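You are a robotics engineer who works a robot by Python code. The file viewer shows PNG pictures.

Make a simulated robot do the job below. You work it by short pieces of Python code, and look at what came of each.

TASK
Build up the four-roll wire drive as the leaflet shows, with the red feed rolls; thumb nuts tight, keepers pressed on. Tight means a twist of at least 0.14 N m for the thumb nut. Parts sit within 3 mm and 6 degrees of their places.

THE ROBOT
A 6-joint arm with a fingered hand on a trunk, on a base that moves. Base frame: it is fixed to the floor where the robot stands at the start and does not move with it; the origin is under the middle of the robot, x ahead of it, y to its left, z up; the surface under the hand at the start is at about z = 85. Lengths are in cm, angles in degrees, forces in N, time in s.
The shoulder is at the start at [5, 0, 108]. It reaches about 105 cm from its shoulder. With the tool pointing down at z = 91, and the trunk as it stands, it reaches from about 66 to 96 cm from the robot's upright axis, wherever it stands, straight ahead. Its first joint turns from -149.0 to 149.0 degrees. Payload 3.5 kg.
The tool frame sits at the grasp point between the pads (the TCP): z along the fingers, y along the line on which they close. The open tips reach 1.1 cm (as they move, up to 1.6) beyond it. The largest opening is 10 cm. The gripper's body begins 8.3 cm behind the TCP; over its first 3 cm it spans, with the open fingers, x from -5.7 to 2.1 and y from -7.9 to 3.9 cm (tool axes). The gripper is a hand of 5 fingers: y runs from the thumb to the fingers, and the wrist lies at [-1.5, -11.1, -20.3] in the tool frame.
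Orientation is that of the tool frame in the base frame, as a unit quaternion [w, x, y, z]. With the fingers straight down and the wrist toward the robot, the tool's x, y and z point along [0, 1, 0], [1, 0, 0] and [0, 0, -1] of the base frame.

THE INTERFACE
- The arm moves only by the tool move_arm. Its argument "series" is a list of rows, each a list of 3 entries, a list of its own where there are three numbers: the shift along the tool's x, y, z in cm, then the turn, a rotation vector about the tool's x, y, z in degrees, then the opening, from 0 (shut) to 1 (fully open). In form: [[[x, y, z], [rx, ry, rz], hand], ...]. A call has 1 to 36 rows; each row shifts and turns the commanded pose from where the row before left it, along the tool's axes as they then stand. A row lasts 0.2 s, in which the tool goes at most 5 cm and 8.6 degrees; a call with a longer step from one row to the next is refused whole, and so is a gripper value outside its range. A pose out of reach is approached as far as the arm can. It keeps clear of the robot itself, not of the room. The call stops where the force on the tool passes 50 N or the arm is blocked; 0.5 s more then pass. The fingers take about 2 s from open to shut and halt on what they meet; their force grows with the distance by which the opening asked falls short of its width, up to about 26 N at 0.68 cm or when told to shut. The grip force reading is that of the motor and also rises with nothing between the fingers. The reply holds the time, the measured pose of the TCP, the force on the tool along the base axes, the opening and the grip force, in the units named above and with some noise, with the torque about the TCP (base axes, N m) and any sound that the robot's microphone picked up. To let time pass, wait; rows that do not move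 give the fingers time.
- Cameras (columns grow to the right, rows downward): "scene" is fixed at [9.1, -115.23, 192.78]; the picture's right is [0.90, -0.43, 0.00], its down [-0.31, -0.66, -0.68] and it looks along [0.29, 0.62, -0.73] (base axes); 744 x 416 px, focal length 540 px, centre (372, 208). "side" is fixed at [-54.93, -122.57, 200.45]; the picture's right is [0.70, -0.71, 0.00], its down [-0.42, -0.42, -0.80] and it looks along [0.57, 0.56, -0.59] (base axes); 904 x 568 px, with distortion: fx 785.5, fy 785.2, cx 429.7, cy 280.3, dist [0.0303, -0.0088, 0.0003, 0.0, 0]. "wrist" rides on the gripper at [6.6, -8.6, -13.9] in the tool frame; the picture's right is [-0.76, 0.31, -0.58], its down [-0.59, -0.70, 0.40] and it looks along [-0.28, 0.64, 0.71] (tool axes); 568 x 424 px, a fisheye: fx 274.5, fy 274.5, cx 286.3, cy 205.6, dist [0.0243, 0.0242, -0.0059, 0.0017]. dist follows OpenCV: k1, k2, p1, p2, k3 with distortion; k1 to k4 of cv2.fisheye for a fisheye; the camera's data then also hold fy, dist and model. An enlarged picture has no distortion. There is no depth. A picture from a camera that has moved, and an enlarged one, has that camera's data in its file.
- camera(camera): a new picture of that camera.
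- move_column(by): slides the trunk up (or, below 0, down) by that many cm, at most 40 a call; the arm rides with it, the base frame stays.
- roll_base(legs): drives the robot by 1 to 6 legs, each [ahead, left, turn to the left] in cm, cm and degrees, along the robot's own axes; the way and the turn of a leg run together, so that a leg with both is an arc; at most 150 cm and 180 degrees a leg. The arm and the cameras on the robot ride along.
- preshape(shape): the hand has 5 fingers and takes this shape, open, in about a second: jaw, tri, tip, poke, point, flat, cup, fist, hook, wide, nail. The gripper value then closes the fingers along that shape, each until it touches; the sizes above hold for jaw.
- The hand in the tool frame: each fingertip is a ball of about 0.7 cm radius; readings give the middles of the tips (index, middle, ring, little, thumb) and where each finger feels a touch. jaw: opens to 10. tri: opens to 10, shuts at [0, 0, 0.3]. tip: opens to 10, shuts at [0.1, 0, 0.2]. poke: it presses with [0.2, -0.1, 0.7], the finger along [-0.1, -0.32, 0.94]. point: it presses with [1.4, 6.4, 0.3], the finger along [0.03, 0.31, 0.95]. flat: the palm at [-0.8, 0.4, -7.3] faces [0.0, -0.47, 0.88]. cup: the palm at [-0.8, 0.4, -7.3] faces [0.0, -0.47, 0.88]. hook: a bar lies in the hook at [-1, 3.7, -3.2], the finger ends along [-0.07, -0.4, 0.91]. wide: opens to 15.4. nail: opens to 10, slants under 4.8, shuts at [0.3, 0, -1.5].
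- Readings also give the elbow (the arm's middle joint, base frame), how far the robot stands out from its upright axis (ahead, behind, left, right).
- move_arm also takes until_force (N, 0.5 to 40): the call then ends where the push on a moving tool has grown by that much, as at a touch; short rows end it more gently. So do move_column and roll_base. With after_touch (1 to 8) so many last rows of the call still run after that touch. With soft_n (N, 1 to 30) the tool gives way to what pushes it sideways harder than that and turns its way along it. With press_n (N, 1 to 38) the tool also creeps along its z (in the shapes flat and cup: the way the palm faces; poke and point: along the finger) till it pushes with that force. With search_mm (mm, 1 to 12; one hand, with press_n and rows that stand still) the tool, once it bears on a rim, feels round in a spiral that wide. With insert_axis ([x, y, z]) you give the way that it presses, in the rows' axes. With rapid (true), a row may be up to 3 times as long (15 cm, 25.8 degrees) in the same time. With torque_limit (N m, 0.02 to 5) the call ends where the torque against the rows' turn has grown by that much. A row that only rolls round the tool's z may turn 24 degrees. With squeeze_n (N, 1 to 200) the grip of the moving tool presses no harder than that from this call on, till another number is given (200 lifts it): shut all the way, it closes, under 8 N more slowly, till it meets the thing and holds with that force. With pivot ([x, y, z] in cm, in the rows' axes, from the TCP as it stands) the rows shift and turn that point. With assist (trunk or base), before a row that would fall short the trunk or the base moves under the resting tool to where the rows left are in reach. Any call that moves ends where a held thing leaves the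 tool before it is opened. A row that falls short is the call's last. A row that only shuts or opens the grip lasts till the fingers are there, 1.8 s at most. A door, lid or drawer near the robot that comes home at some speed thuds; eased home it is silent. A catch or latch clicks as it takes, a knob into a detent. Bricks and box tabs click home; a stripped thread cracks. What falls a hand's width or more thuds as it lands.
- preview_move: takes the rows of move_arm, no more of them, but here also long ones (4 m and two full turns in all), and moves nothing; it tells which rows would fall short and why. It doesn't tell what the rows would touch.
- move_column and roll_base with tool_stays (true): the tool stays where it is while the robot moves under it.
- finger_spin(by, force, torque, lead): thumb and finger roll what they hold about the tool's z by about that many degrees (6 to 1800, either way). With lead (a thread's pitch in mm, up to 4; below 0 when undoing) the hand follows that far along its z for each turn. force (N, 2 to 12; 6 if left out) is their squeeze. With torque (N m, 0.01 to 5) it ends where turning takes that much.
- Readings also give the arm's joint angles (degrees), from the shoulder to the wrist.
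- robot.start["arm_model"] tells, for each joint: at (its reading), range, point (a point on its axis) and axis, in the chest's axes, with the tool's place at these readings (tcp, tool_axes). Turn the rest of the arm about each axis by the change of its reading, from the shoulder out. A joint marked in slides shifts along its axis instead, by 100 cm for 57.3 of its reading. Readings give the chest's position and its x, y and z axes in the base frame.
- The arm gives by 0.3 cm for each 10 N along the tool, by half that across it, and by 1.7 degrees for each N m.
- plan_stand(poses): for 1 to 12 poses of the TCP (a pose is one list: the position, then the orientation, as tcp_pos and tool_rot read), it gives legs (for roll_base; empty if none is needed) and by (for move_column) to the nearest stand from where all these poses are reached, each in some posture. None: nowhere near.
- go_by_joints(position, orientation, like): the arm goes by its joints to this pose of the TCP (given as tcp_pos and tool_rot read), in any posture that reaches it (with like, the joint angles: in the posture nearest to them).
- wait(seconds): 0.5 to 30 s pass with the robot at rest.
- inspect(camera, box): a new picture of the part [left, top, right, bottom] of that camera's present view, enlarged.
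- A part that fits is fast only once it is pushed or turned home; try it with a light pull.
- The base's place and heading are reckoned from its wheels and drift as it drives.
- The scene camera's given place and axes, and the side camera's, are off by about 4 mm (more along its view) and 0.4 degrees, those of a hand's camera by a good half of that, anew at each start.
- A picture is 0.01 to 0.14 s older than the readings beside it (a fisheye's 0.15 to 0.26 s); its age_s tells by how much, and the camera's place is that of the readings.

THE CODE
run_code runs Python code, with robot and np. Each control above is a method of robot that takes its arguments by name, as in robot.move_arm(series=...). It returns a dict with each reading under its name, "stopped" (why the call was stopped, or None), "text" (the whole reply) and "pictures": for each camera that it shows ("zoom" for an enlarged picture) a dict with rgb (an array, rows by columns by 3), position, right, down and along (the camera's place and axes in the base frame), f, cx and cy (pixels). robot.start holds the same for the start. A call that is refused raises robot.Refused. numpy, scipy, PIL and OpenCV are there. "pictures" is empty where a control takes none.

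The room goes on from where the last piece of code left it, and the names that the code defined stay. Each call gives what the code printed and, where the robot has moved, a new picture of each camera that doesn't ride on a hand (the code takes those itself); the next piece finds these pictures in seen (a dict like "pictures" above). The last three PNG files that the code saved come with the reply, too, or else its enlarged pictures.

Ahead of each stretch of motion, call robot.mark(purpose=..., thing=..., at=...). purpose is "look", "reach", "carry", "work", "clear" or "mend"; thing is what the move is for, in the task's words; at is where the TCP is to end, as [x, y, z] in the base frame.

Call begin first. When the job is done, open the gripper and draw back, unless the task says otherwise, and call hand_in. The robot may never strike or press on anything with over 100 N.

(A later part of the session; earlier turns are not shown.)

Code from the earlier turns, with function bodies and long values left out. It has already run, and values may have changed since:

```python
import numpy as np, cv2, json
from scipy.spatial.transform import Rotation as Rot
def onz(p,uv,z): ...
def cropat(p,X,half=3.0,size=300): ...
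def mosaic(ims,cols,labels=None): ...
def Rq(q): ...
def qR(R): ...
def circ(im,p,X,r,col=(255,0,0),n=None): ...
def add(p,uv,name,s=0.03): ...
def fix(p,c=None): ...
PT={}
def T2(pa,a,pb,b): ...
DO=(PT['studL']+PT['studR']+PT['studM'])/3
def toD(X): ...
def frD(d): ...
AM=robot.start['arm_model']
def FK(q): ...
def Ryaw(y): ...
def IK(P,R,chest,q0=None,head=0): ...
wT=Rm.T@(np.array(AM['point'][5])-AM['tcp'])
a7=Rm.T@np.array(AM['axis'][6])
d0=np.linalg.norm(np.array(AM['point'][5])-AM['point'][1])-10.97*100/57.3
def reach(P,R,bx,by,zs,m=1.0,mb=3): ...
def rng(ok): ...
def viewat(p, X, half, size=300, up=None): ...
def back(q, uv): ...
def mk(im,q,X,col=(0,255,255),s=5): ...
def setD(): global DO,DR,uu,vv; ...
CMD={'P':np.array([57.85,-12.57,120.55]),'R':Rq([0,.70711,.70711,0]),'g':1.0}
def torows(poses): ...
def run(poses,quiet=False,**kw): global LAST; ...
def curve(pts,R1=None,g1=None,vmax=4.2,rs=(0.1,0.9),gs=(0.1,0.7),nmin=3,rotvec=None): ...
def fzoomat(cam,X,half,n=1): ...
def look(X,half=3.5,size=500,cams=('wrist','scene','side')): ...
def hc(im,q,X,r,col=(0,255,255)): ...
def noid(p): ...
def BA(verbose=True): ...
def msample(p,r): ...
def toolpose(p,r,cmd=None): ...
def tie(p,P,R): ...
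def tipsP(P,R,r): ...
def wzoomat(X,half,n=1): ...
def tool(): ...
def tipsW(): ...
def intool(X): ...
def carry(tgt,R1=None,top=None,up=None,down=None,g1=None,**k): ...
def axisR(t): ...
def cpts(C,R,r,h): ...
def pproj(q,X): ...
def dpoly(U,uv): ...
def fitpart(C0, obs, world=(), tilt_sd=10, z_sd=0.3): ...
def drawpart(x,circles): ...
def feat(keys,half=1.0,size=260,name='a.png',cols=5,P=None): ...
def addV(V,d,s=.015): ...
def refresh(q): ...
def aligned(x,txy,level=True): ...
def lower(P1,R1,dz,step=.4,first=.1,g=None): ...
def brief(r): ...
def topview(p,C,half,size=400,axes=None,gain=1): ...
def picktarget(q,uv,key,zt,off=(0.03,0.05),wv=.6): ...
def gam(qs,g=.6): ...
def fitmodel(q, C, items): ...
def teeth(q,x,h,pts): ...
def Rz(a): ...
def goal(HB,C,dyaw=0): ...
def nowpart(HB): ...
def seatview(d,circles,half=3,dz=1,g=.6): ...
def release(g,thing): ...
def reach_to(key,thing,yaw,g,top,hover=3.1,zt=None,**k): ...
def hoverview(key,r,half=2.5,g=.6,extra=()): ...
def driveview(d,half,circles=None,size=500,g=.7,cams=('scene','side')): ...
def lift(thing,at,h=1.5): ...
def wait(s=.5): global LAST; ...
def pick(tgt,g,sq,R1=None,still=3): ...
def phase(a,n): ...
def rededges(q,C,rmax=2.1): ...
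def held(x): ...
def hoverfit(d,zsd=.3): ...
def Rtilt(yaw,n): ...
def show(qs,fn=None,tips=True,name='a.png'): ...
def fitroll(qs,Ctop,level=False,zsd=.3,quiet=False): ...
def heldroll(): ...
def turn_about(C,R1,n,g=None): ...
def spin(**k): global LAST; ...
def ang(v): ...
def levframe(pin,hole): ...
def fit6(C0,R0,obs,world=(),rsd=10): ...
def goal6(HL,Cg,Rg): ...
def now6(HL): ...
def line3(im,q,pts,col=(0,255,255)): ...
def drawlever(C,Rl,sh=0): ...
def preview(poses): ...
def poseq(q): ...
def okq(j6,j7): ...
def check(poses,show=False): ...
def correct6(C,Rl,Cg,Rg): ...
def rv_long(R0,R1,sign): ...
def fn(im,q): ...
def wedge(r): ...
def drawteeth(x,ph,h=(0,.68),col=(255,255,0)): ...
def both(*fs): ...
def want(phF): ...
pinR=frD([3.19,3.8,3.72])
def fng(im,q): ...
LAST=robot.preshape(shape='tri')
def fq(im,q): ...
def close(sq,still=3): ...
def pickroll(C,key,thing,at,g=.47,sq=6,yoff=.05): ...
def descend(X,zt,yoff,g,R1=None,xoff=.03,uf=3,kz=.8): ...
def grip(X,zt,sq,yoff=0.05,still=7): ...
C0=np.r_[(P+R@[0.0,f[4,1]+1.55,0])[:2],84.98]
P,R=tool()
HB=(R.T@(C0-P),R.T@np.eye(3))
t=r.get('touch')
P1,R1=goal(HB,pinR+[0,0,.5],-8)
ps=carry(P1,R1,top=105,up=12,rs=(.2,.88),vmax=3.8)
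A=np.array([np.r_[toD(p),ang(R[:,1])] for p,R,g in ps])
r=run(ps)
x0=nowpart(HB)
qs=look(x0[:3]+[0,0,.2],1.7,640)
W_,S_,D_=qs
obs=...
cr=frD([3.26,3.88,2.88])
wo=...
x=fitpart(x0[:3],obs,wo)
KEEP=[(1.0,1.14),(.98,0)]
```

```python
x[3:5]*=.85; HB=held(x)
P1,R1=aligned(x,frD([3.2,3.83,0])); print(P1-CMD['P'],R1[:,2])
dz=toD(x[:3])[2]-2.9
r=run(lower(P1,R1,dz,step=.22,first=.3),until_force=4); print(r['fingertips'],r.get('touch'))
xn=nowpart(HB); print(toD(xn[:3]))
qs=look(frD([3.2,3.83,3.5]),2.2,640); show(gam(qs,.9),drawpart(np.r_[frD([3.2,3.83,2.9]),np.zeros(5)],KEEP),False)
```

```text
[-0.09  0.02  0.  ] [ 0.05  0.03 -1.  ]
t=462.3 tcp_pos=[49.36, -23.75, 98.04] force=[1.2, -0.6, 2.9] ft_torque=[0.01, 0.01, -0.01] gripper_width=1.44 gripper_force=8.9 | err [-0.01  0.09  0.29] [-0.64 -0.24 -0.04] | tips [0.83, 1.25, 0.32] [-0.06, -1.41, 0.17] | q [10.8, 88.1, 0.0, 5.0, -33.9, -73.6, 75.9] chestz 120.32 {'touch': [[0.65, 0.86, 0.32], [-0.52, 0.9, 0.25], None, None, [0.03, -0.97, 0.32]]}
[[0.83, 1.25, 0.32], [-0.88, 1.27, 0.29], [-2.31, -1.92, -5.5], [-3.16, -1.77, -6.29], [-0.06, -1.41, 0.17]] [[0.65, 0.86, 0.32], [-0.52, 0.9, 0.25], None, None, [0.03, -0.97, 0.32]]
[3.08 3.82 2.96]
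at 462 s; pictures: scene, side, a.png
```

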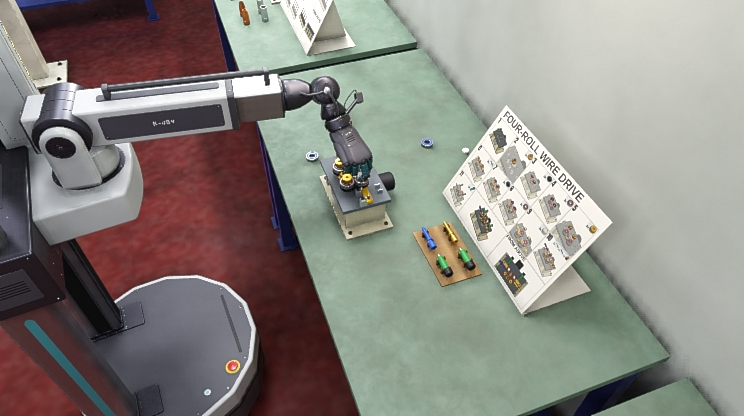

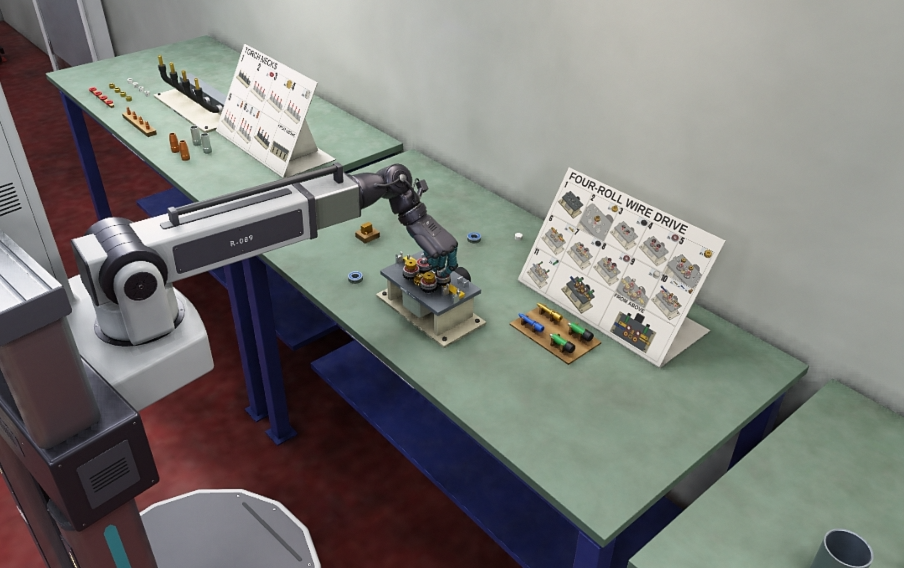

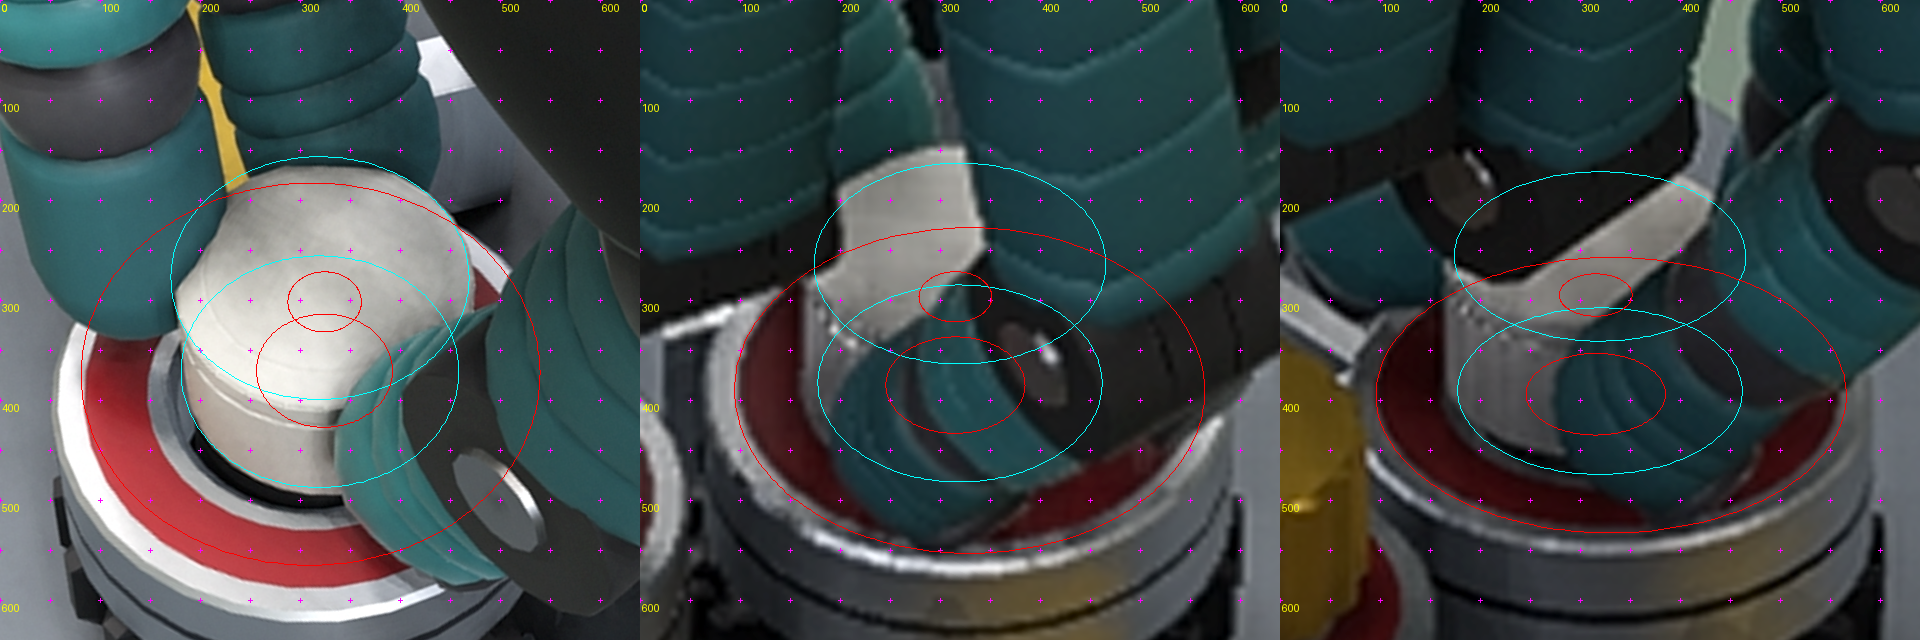

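```python
robot.mark(purpose='work',thing='keeper',at=[float(v) for v in (np.array(LAST['tcp_pos'])-[0,0,.15]).round(1)])
P=CMD['P'].copy(); R=CMD['R']
r=run([(P,R,0)]*6,press_n=12); print(r['text']); 
xn=nowpart(HB); print(toD(xn[:3]))
qs=look(frD([3.2,3.83,3.5]),2.2,640); show(gam(qs,.9),drawpart(np.r_[frD([3.2,3.83,2.9]),np.zeros(5)],KEEP),False)
```

```text
t=463.6 tcp_pos=[49.34, -23.86, 97.98] force=[0.3, -0.3, 11.8] ft_torque=[-0.02, 0.0, -0.03] gripper_width=1.31 gripper_force=8.9 | err [-0.03 -0.02  0.23] [-0.63 -0.36  0.07] | tips [0.96, 1.18, 0.27] [0.04, -1.43, 0.32] | q [10.8, 87.8, 0.0, 5.0, -34.0, -73.3, 76.0] chestz 120.32 {'mean force': [0.3, 0.03, 9.19], 'touch': [[0.64, 0.76, 0.33], [-0.98, 0.95, 0.71], None, None, [0.12, -1.12, 0.49]], 'heard': 'snap'}
t: 463.6
tcp_pos: [49.34, -23.86, 97.98]
tool_rot: [-0.009, 0.996, 0.088, 0.031]
force: [0.3, -0.3, 11.8]
mean force: [0.3, 0.03, 9.19]
ft_torque: [-0.02, 0.0, -0.03]
gripper_width: 1.31
gripper_force: 8.9
shape: tri
fingertips: [[0.96, 1.18, 0.27], [-0.86, 1.08, 0.33], [-2.31, -1.92, -5.5], [-3.16, -1.77, -6.29], [0.04, -1.43, 0.32]]
touch: [[0.64, 0.76, 0.33], [-0.98, 0.95, 0.71], -, -, [0.12, -1.12, 0.49]]
joint angles: [10.8, 87.8, 0.0, 5.0, -34.0, -73.3, 76.0]
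elbow: [35.11, -11.94, 118.6]
joints allow a turn about the tool's z of: [70.0, -200.0]
trunk travel left (down, up): [-69.8, 1.2]
robot x, y, heading: [-15.72, -2.78, -0.1]
stands out: [70.7, 34.7, 31.0, 31.0]
chest position: [-15.93, -2.87, 120.32]
chest axes: [[1.0, -0.0009, 0.0014], [0.0009, 1.0, -0.0007], [-0.0014, 0.0007, 1.0]]
heard: snap
[3.16 3.76 2.89]
at 464 s; pictures: scene, side, a.png
```

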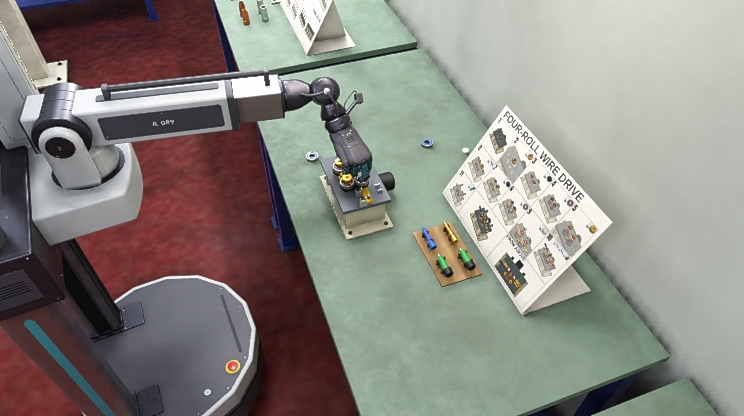

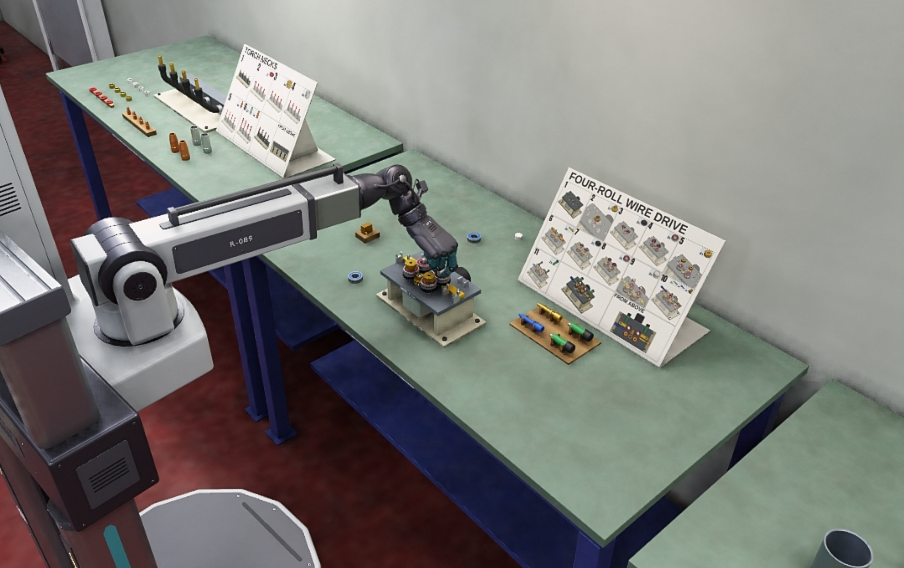

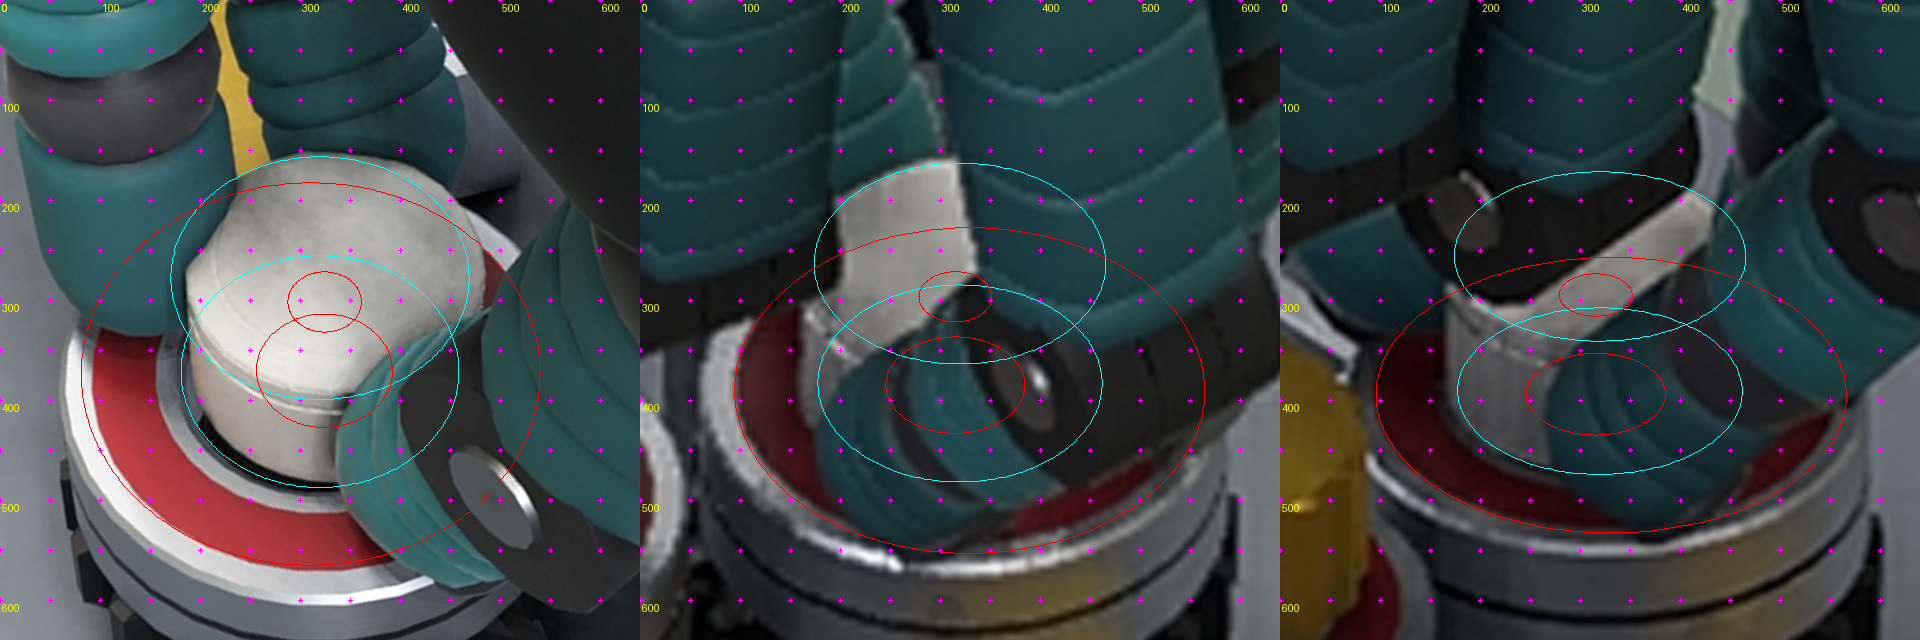

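```python
P=CMD['P'].copy(); R=CMD['R']
r=run([(P+[0,0,z],R,0) for z in (.18,.36,.48,.48,.48,.48)]); print(r['fingertips'],r.get('touch'))
qs=look(frD([3.2,3.83,3.5]),2.2,640); show(gam(qs,.9),drawpart(np.r_[frD([3.2,3.83,2.9]),np.zeros(5)],KEEP),False)
```

```text
t=464.9 tcp_pos=[49.43, -23.8, 98.11] force=[-0.5, 0.7, 3.6] ft_torque=[-0.02, 0.02, 0.0] gripper_width=1.12 gripper_force=8.7 | err [ 0.09  0.06 -0.35] [-0.52 -0.23 -0.03] | tips [0.96, 1.18, 0.27] [0.02, -1.41, 0.26] | q [10.8, 88.0, 0.0, 5.0, -33.9, -73.6, 75.9] chestz 120.28 {'mean force': [0.04, 0.3, 3.01], 'touch': [[0.66, 0.85, 0.35], [-0.92, 1.03, 0.71], None, None, [0.05, -0.93, 0.35]]}
[[0.96, 1.18, 0.27], [-0.96, 1.17, 0.45], [-2.31, -1.92, -5.5], [-3.16, -1.77, -6.29], [0.02, -1.41, 0.26]] [[0.66, 0.85, 0.35], [-0.92, 1.03, 0.71], None, None, [0.05, -0.93, 0.35]]
at 465 s; pictures: scene, side, a.png
```

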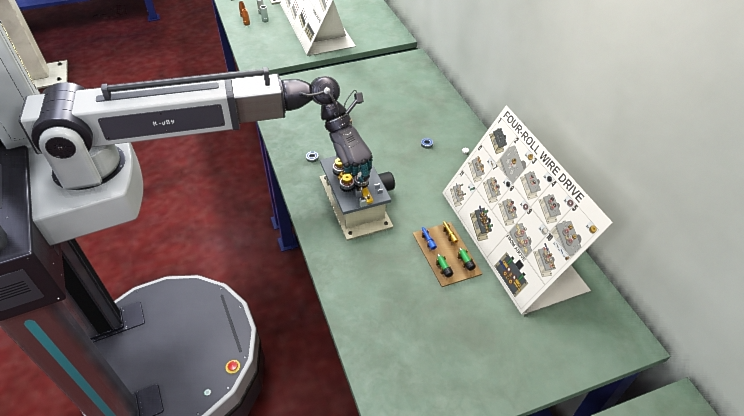

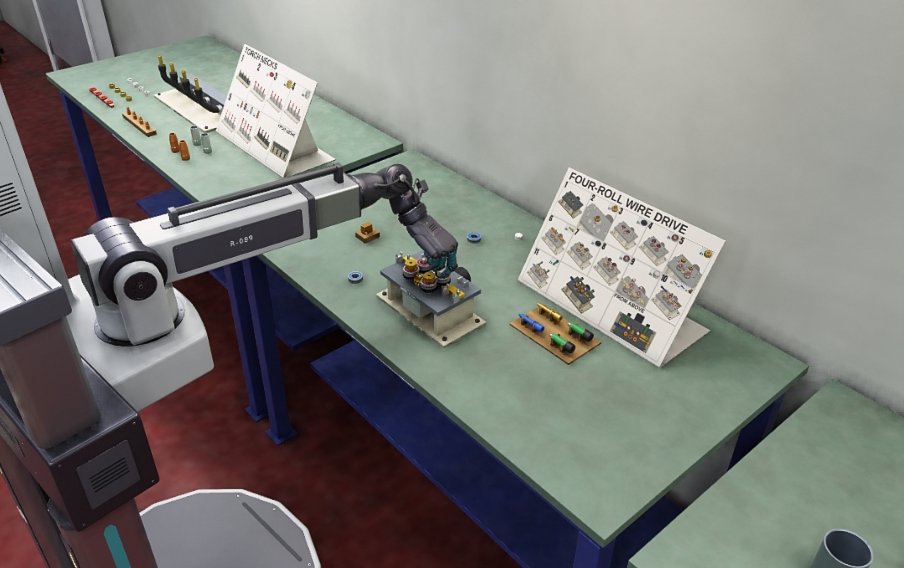

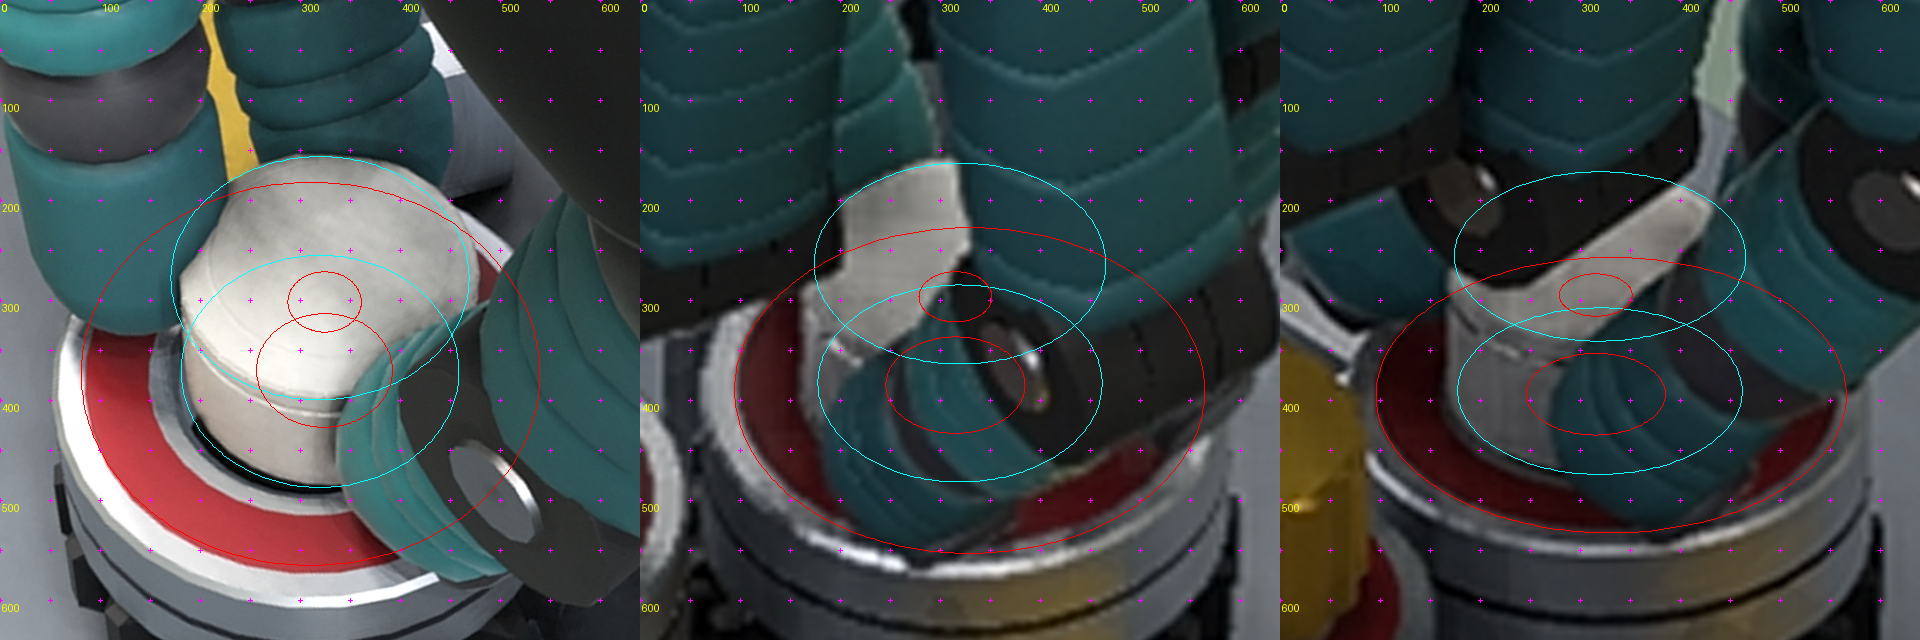

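```python
CMD['P']=np.array(LAST['tcp_pos'])-[0,0,.1]
P=CMD['P'].copy(); R=CMD['R']
r=run([(P+[0,0,z],R,0) for z in (.18,.35,.35,.35,.35)]); print(r['fingertips'],r.get('touch'))
qs=look(frD([3.2,3.83,3.5]),2.2,640); show(gam(qs,.9),drawpart(np.r_[frD([3.2,3.83,2.9]),np.zeros(5)],KEEP),False)
```

```text
t=466.0 tcp_pos=[49.43, -23.8, 98.26] force=[0.5, -0.6, -2.3] ft_torque=[0.04, -0.01, -0.03] gripper_width=1.12 gripper_force=9.6 | err [ 0.   0.  -0.1] [-0.52 -0.23 -0.03] | tips [0.9, 1.32, 0.33] [0.02, -1.41, 0.26] | q [10.8, 88.3, 0.0, 5.0, -33.8, -73.8, 75.8] chestz 120.27 {'mean force': [-0.38, -0.43, -1.75], 'touch': [[0.64, 0.91, 0.44], [-0.66, 0.94, 0.33], None, None, [0.03, -0.89, 0.32]]}
[[0.9, 1.32, 0.33], [-0.94, 1.23, 0.39], [-2.31, -1.92, -5.5], [-3.16, -1.77, -6.29], [0.02, -1.41, 0.26]] [[0.64, 0.91, 0.44], [-0.66, 0.94, 0.33], None, None, [0.03, -0.89, 0.32]]
at 466 s; pictures: scene, side, a.png
```

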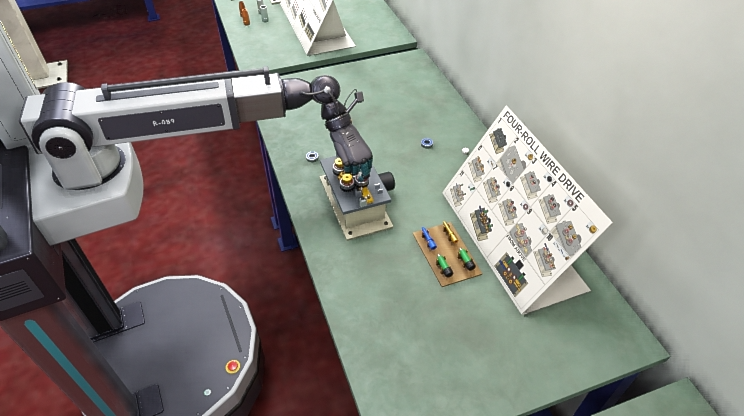

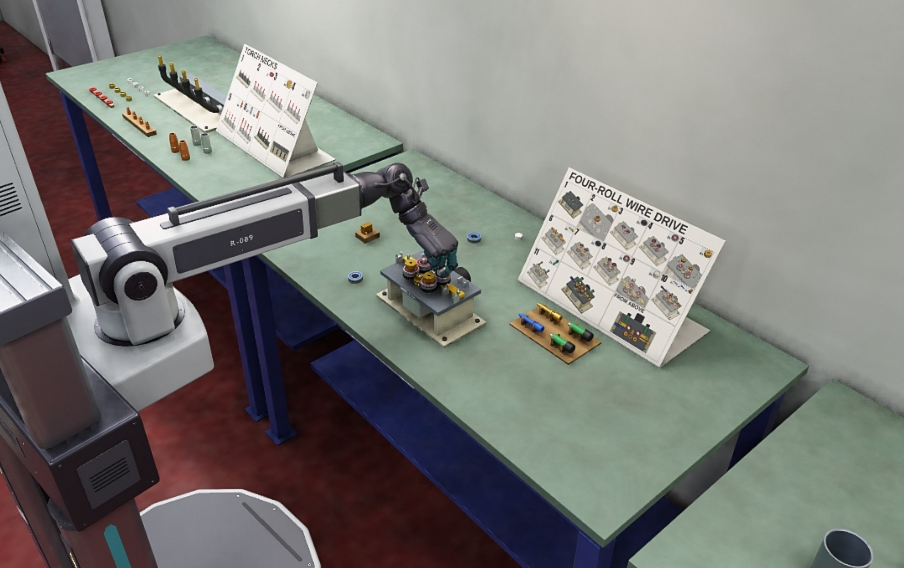

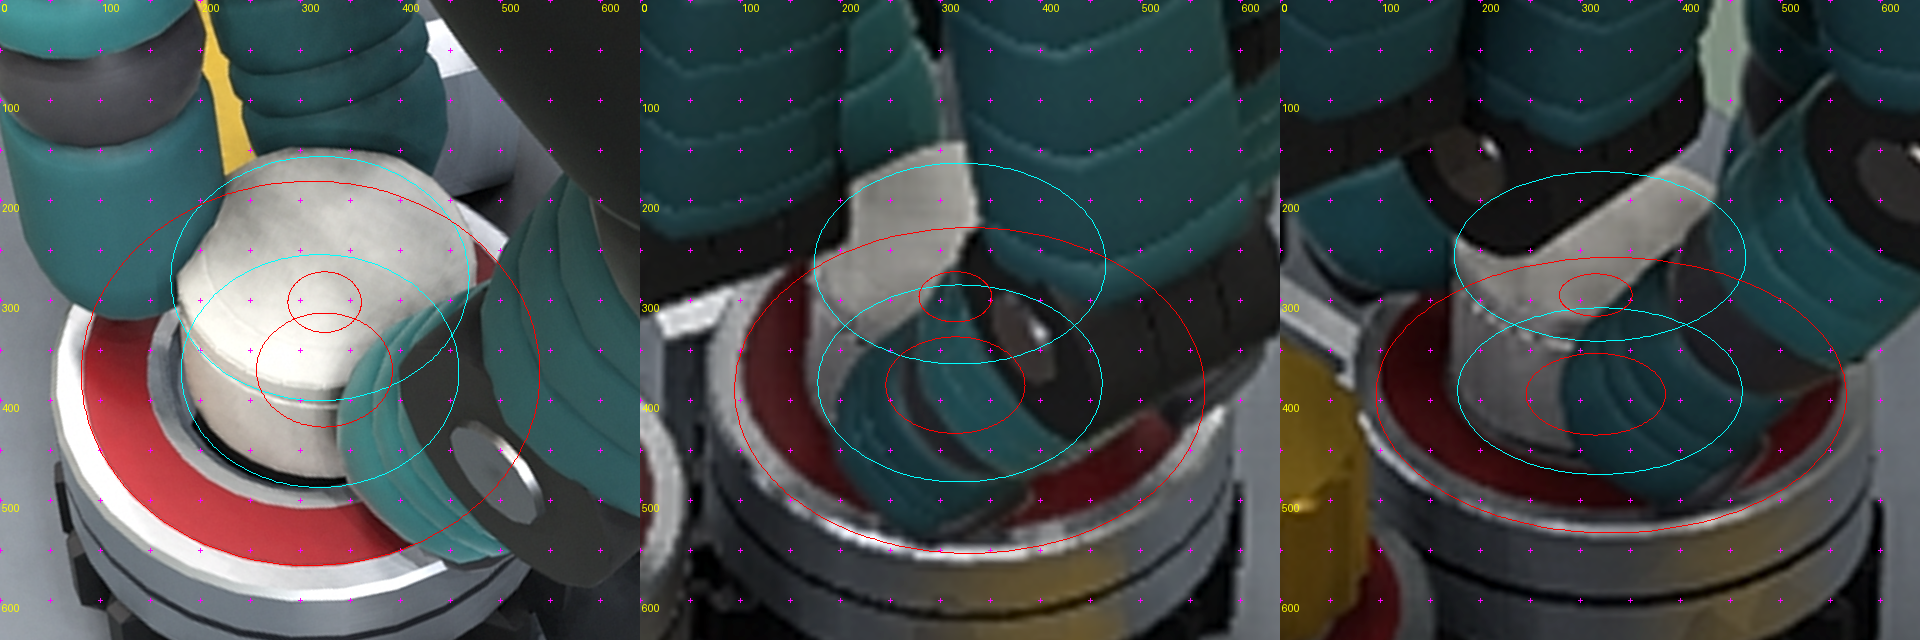

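```python
P=CMD['P'].copy(); R=CMD['R']
r=run([(P-[0,0,.1],R,0),(P-[0,0,.18],R,0)])
r=release(.3,'keeper'); print(r['fingertips'],r.get('touch'))
qs=look(frD([3.2,3.83,3.2]),3,640); show(gam(qs,.9),drawpart(np.r_[frD([3.2,3.8,2.9]),np.zeros(5)],KEEP),False)
print(PT['blueEnd'],PT['brassEnd'],[PT[k] for k in ('gFL','gBL','gBR','gFR')],wT,a7,d0)
```

```text
t=466.7 tcp_pos=[49.43, -23.87, 98.06] force=[-0.3, 0.6, 0.5] ft_torque=[-0.01, -0.01, -0.02] gripper_width=1.13 gripper_force=8.9 | err [ 0.   -0.07 -0.12] [-0.52 -0.23 -0.03] | tips [0.94, 1.14, 0.27] [0.02, -1.41, 0.26] | q [10.7, 88.1, 0.0, 5.0, -33.8, -73.7, 75.9] chestz 120.28 {'touch': [[0.6, 0.88, 0.4], [-0.61, 0.84, 0.32], None, None, [-0.02, -0.92, 0.3]]}
t=468.4 tcp_pos=[49.42, -23.88, 98.07] force=[-0.1, -0.1, 0.1] ft_torque=[-0.01, -0.03, -0.01] gripper_width=2.99 gripper_force=0.1 | err [-0.01 -0.08 -0.11] [-0.52 -0.23 -0.03] | tips [0.95, 2.21, 0.43] [0.04, -2.32, 0.29] | q [10.8, 88.1, 0.0, 5.0, -33.8, -73.7, 75.9] chestz 120.28 {'mean force': [0.01, 0.04, -0.04]}
[[0.95, 2.21, 0.43], [-0.93, 2.3, 0.41], [-2.41, -1.66, -4.21], [-3.32, -1.54, -5.13], [0.04, -2.32, 0.29]] None
[ 59.56 -45.58  87.22] [ 65.61 -46.14  87.22] [array([58.41, 14.34, 88.95]), array([61.02, 14.09, 88.95]), array([60.91, 12.6 , 88.95]), array([58.27, 12.81, 88.95])] [ -1.5  -11.12 -20.29] [-0.   0.6  0.8] 48.006449893108964
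at 468 s; pictures: scene, side, a.png
```

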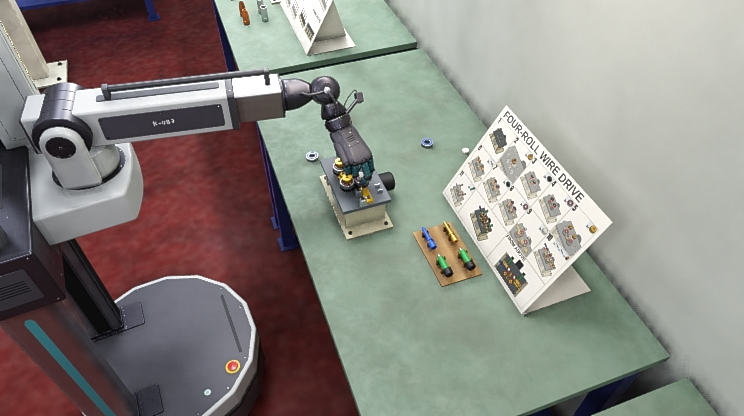

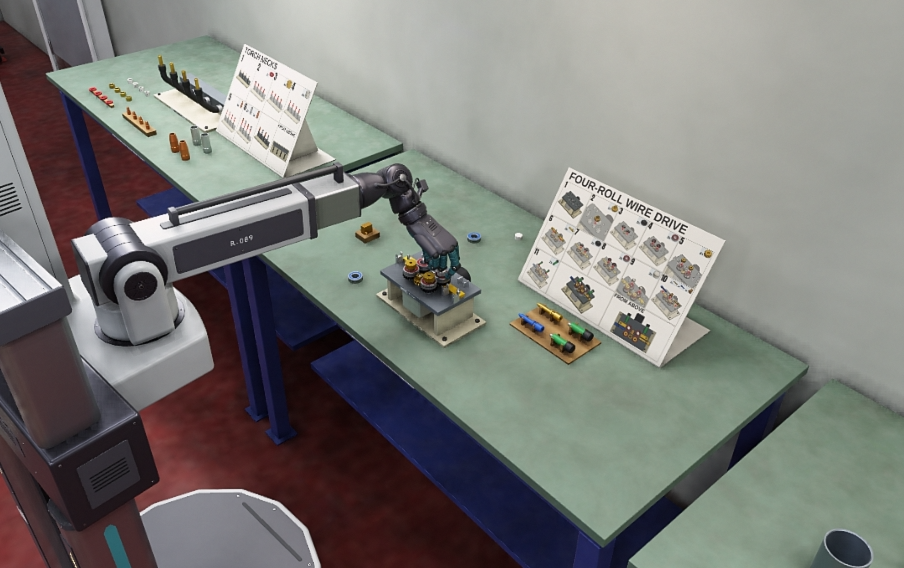

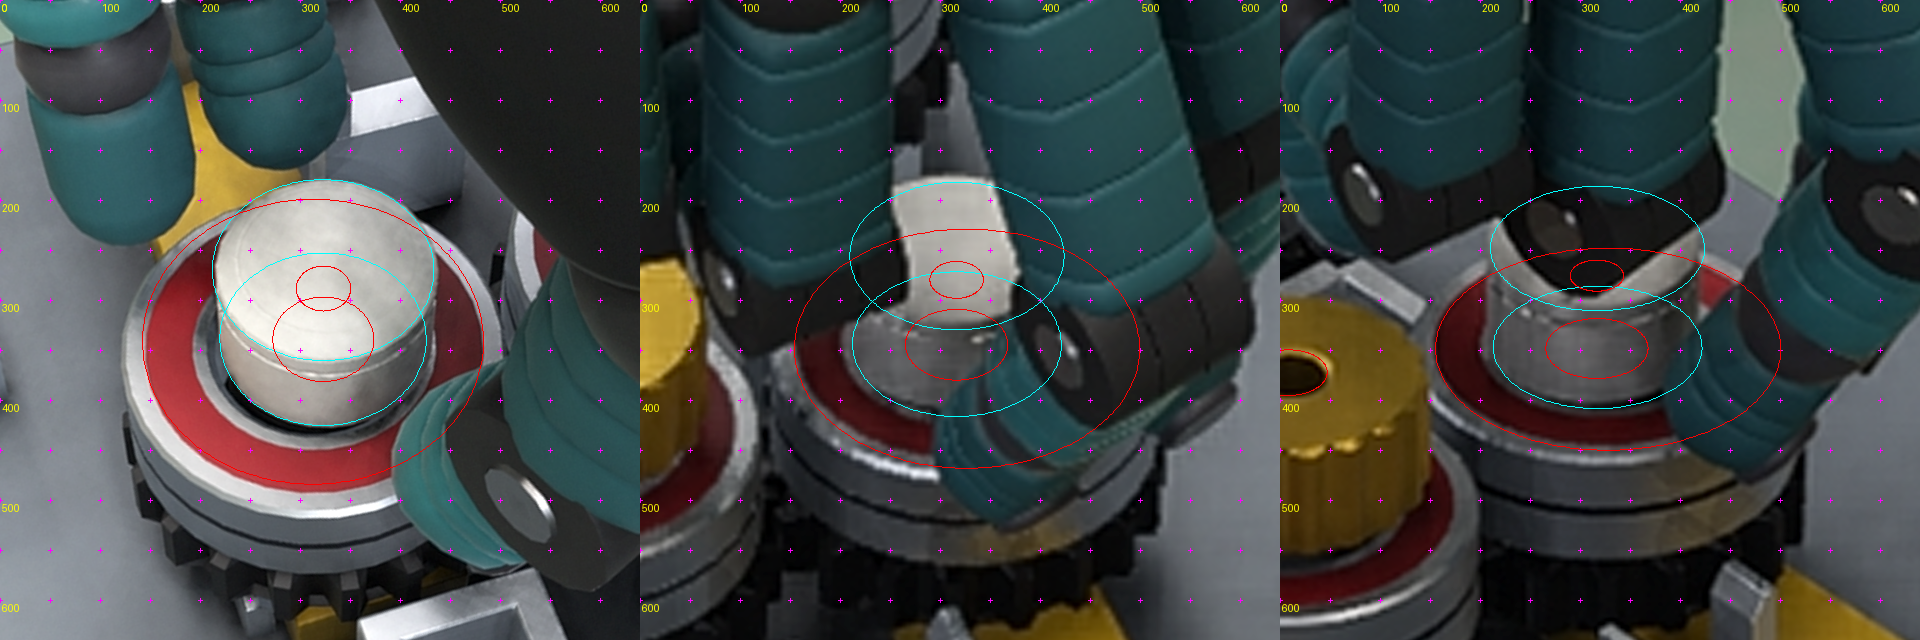

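```python
def armframe(j1,j2):
    az=np.radians(-j1); el=np.radians(j2-90); f=np.array([np.cos(az)*np.cos(el),np.sin(az)*np.cos(el),np.sin(el)]); y=np.array([-np.sin(az),np.cos(az),0]); return np.array([f,y,np.cross(f,y)]).T
q0=np.array(AM['at']); Rt0=np.array(AM['tool_axes']).T
def wristR(j5,j6,j7): return Rot.from_euler('XYX',[j5,-j6,j7],degrees=True).as_matrix()
E0=(armframe(q0[0],q0[1])@wristR(*q0[4:7])).T@Rt0
def aik(P,R,bx,by,z):
    W=np.array(P)+R@wT; D=W-[bx+5.05,by,z]; d=np.linalg.norm(D); j1=-np.degrees(np.arctan2(D[1],D[0])); j2=90+np.degrees(np.arcsin(D[2]/d))
    M=armframe(j1,j2).T@R@E0.T
    j6=-np.degrees(np.arccos(np.clip(M[0,0],-1,1))); j5=np.degrees(np.arctan2(M[1,0],-M[2,0])); j7=np.degrees(np.arctan2(M[0,1],M[0,2]))
    return np.array([j1,j2,d,j5,j6,j7])
print(aik(LAST['tcp_pos'],Rq(LAST['tool_rot']),-15.8,-2.85,120.28),LAST['joint angles'])
print(aik([45.94,-42.77,88.12],Ryaw(95),-15.8,-3.1,120.35))
```

```text
[ 11.04  88.09  56.66 -33.81 -73.48  75.75] [10.8, 88.1, 0.0, 5.0, -33.8, -73.7, 75.9]
[  40.55   81.28   78.77   26.28 -107.69 -133.42]
at 468 s; pictures: none, as the robot has not moved
```

```python
def Rlean(yaw,rho=0,tau=0): return Ryaw(yaw)@Rot.from_euler('y',tau,degrees=True).as_matrix()@Rot.from_euler('x',rho,degrees=True).as_matrix()
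def band(j7): return np.interp(j7,[-115,-112,-105,-100,-95,-90,-80,-70,-60,-50,-40],[115,115,104.4,99.8,96,92.4,87.8,87.8,94,105,115])
def okq(q,m=1.0): return q[2]>48+m and q[2]<81.15-m and abs(q[4])<band(q[5])-3 and abs(q[5])<168 and q[1]<136
Y0=-5.36
tasks={
'K1':[[( [87.5,-16.06,z],Rlean(y)) for z in (86.2,90)] for y in (-30,-15,0,10)],
'K2':[[( frD([-3.19,3.8,z]),Rlean(y)) for z in (4,9)] for y in (-130,-110,-95,-80,-60)],
'Bp':[[( [60,-42.5,z],Rlean(Y0-180,r_)) for z in (87.5,92)] for r_ in (15,)],
'Bq':[[( frD([-8.3,1.88,z]),Rlean(Y0,r_)) for z in (2.5,7)] for r_ in (15,)],
'Bq0':[[( frD([-8.3,1.88,z]),Rlean(Y0,r_)) for z in (2.5,7)] for r_ in (0,)],
'Rp':[[( [66,-43,z],Rlean(Y0,0)) for z in (87.5,92)]],
'Rq':[[( frD([8.3,1.88,z]),Rlean(Y0,0)) for z in (2.5,7)]],
'Mp':[[( [59.7,13.5,z],Rlean(Y0,0)) for z in (88.5,93)]],
'Mq':[[( frD([0,2.85,z]),Rlean(Y0,0)) for z in (3.5,8)]],
'T1p':[[( [59.3,-51.5,z],Rlean(Y0,0)) for z in (87.5,92)]],
'T2p':[[( [65.2,-52,z],Rlean(Y0,0)) for z in (87.5,92)]],
'TLq':[[( frD([-6.36,8.5,z]),Rlean(Y0+90,0)) for z in (1.3,5)]],
'TRq':[[( frD([6.36,8.5,z]),Rlean(Y0+90,0)) for z in (1.3,5)]],
}
ZS=np.arange(88,122,1.0)
def zr(opts,bx,by):
    ok=np.array([any(all(okq(aik(P,R,bx,by,z)) for P,R in o) for o in opts) for z in ZS])
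    return '%3d-%3d'%(ZS[ok].min(),ZS[ok].max())+('*' if ok.sum()<ZS[ok].max()-ZS[ok].min()+1 else ' ') if ok.any() else '   --   '
print('          ',' '.join('%-8s'%k for k in tasks))
for bx,by in [(-15.7,-2.8),(-13,-2.8),(-13,-8),(-10,-3),(-8,-3),(-7,-8),(-7,-3),(-7,3),(-6,-14),(-5,3),(-5,-3),(-3,8),(-12,-14)]:
    print('%5.1f %5.1f'%(bx,by),' '.join(zr(o,bx,by) for o in tasks.values()))
```

```text
K1       K2       Bp       Bq       Bq0      Rp       Rq       Mp       Mq       T1p      T2p      TLq      TRq     
-15.7  -2.8    --     88-121     --     88-121   88-121   91-121   88-121   88-121   88-121   89-121     --    120-121  117-121 
-13.0  -2.8    --     88-121     --     88-121   88-101   88-121   88-121   88-121   88-121   88-121  102-118  120-121  116-121 
-13.0  -8.0    --     88-121     --     88-121   88- 98   88-121   88-111   88-121   88-105   88-121   88-121  120-121  118-121 
-10.0  -3.0    --     88-121     --     88-121   88- 94   88-121   88-110   88-121   88-101   88-121   90-121  120-121  116-121 
 -8.0  -3.0    --     88-121  112-121   88-105   88- 90   88-121   88-102   88-121   88- 97   88-121   88-121  120-121  116-121 
 -7.0  -8.0  95-121   88-121  113-121   88-100     --     88-121   88- 93   88-121   88- 91   88-121   88-121  120-121  117-121 
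 -7.0  -3.0  98-118   88-121  112-121   88-102   88- 89   88-121   88- 99   88-121   88- 95   88-121   88-121  120-121  115-121 
 -7.0   3.0    --     88-121     --     88-108   88- 92   88-121   88-121   88-121   88-101   88-121   98-121  118-121  114-121 
 -6.0 -14.0  90-121   88-121  114-121   88- 97     --     88-121   88- 88   88-121   88- 88   88-121   88-121  120-121  119-121 
 -5.0   3.0  94-121   88-121  111-121   88-101   88- 89   88-121   88-108   88-121   88- 97   88-121   92-121  118-121  115-121 
 -5.0  -3.0  89-121   88-121  112-121   88- 97     --     88-121   88- 96   88-121   88- 91   88-121   88-121  120-121  115-121 
 -3.0   8.0  91-121   88-121     --     88-102   88- 89   88-121   88-121   88- 93   88-100   88-121  104-116  116-121  118-121 
-12.0 -14.0    --     88-121  114-121   88-121   88- 95   88-121   88- 98   88-121   88- 98   88-121   88-121  120-121  120-121
at 468 s; pictures: none, as the robot has not moved
```

```python
bx,by,hd_=LAST['robot x, y, heading']; shift=np.array([-7-bx,-7.5-by,0]); print(shift)
hov=np.r_[PT['keepA'][:2],91.0]; tgt=hov-shift
ps=carry(tgt,Ryaw(-12),top=106,g1=.3,rs=(.22,.92),down=9)
A=np.array([np.r_[toD(p),ang(R[:,1])] for p,R,g in ps]); print(A.round(1)); assert check(ps,True)
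assert all(np.linalg.norm((p-CMD['P'])[:2])<.5 for p,R,g in ps if p[2]<100.2 and p[0]<58)
print(aik(np.r_[hov[:2],86.2],Ryaw(-12),-7,-7.5,120.3),aik([60,-42.5,87.5],Rlean(Y0-180,15),-7,-7.5,120.3))
robot.mark(purpose='reach',thing='keeper',at=[float(v) for v in np.r_[hov[:2],86.3].round(1)])
r=run(ps)
c,s=np.cos(np.radians(hd_)),np.sin(np.radians(hd_))
r=robot.roll_base(legs=[[float(c*shift[0]+s*shift[1]),float(-s*shift[0]+c*shift[1]),0.0]]); LAST=r; print(r['text'])
CMD['P']=np.array(r['tcp_pos'],float); CMD['R']=Rq(r['tool_rot'])
qs=look(PT['keepA']+[0,0,2],4.5,640)
def fq(im,q): hc(im,q,PT['keepA'],1.0); mk(im,q,PT['keepA'])
show(qs,fq,True)
```

```text
[ 8.72 -4.72  0.  ]
[[  3.1   3.7   4.8 -80. ]
 [  3.    3.8   6.6 -80. ]
 [  2.5   4.8   9.2 -80. ]
 [  0.7   8.1  10.1 -77.6]
 [ -1.2  11.6   9.9 -70.3]
 [ -3.1  15.2   9.3 -62.1]
 [ -5.   18.7   8.6 -54. ]
 [ -6.9  22.2   7.7 -45.8]
 [ -8.7  25.6   6.6 -37.7]
 [-10.5  28.9   5.  -29.5]
 [-11.8  31.3   2.2 -21.3]
 [-12.1  31.8  -0.6 -14.1]
 [-12.1  31.8  -2.3 -12. ]
 [-12.1  31.8  -2.9 -12. ]]
[[ 11.  89.   5. -33. -74.  75.]
 [ 11.  91.   5. -33. -76.  74.]
 [ 10.  93.   6. -33. -78.  73.]
 [  9.  94.   7. -33. -79.  72.]
 [  7.  94.   9. -31. -75.  67.]
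 [  6.  93.  10. -30. -71.  61.]
 [  6.  92.  11. -27. -67.  54.]
 [  5.  91.  13. -25. -63.  47.]
 [  5.  90.  15. -21. -59.  39.]
 [  4.  89.  16. -17. -56.  31.]
 [  4.  87.  17. -12. -52.  22.]
 [  5.  85.  18.  -7. -49.  12.]
 [  5.  84.  18.  -5. -47.   9.]
 [  5.  84.  18.  -5. -47.   9.]]
[  5.63  80.04  79.86  -5.61 -43.32   9.16] [  26.73   82.23   76.34   -8.04 -102.76  158.26]
t=471.6 tcp_pos=[78.83, -11.27, 90.94] force=[0.7, 0.3, 0.4] ft_torque=[0.0, -0.01, -0.06] gripper_width=2.99 gripper_force=0.0 | err [ 0.03  0.07 -0.06] [-0.34 -0.13 -0.02] | tips [0.95, 2.21, 0.43] [0.04, -2.32, 0.29] | q [5.3, 83.4, 0.0, 17.9, -5.9, -46.6, 9.2] chestz 120.4 {}
t: 473.1
tcp_pos: [87.75, -15.93, 90.92]
tool_rot: [0.003, 0.777, 0.629, -0.001]
force: [-0.2, 0.9, -0.6]
ft_torque: [0.0, -0.01, -0.01]
gripper_width: 2.99
gripper_force: 0.0
shape: tri
fingertips: [[0.95, 2.21, 0.43], [-0.93, 2.3, 0.41], [-2.41, -1.6, -4.13], [-3.25, -1.64, -4.92], [0.04, -2.32, 0.29]]
joint angles: [5.3, 83.4, 0.0, 17.9, -5.8, -46.6, 9.1]
elbow: [66.76, -14.2, 112.58]
trunk travel left (down, up): [-69.8, 1.2]
robot x, y, heading: [-6.91, -7.85, -0.1]
stands out: [100.2, 33.8, 31.0, 31.0]
chest position: [-6.88, -7.47, 120.33]
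chest axes: [[1.0, -0.0014, -0.0002], [0.0014, 1.0, -0.0003], [0.0002, 0.0003, 1.0]]
at 473 s; pictures: scene, side, a.png
```

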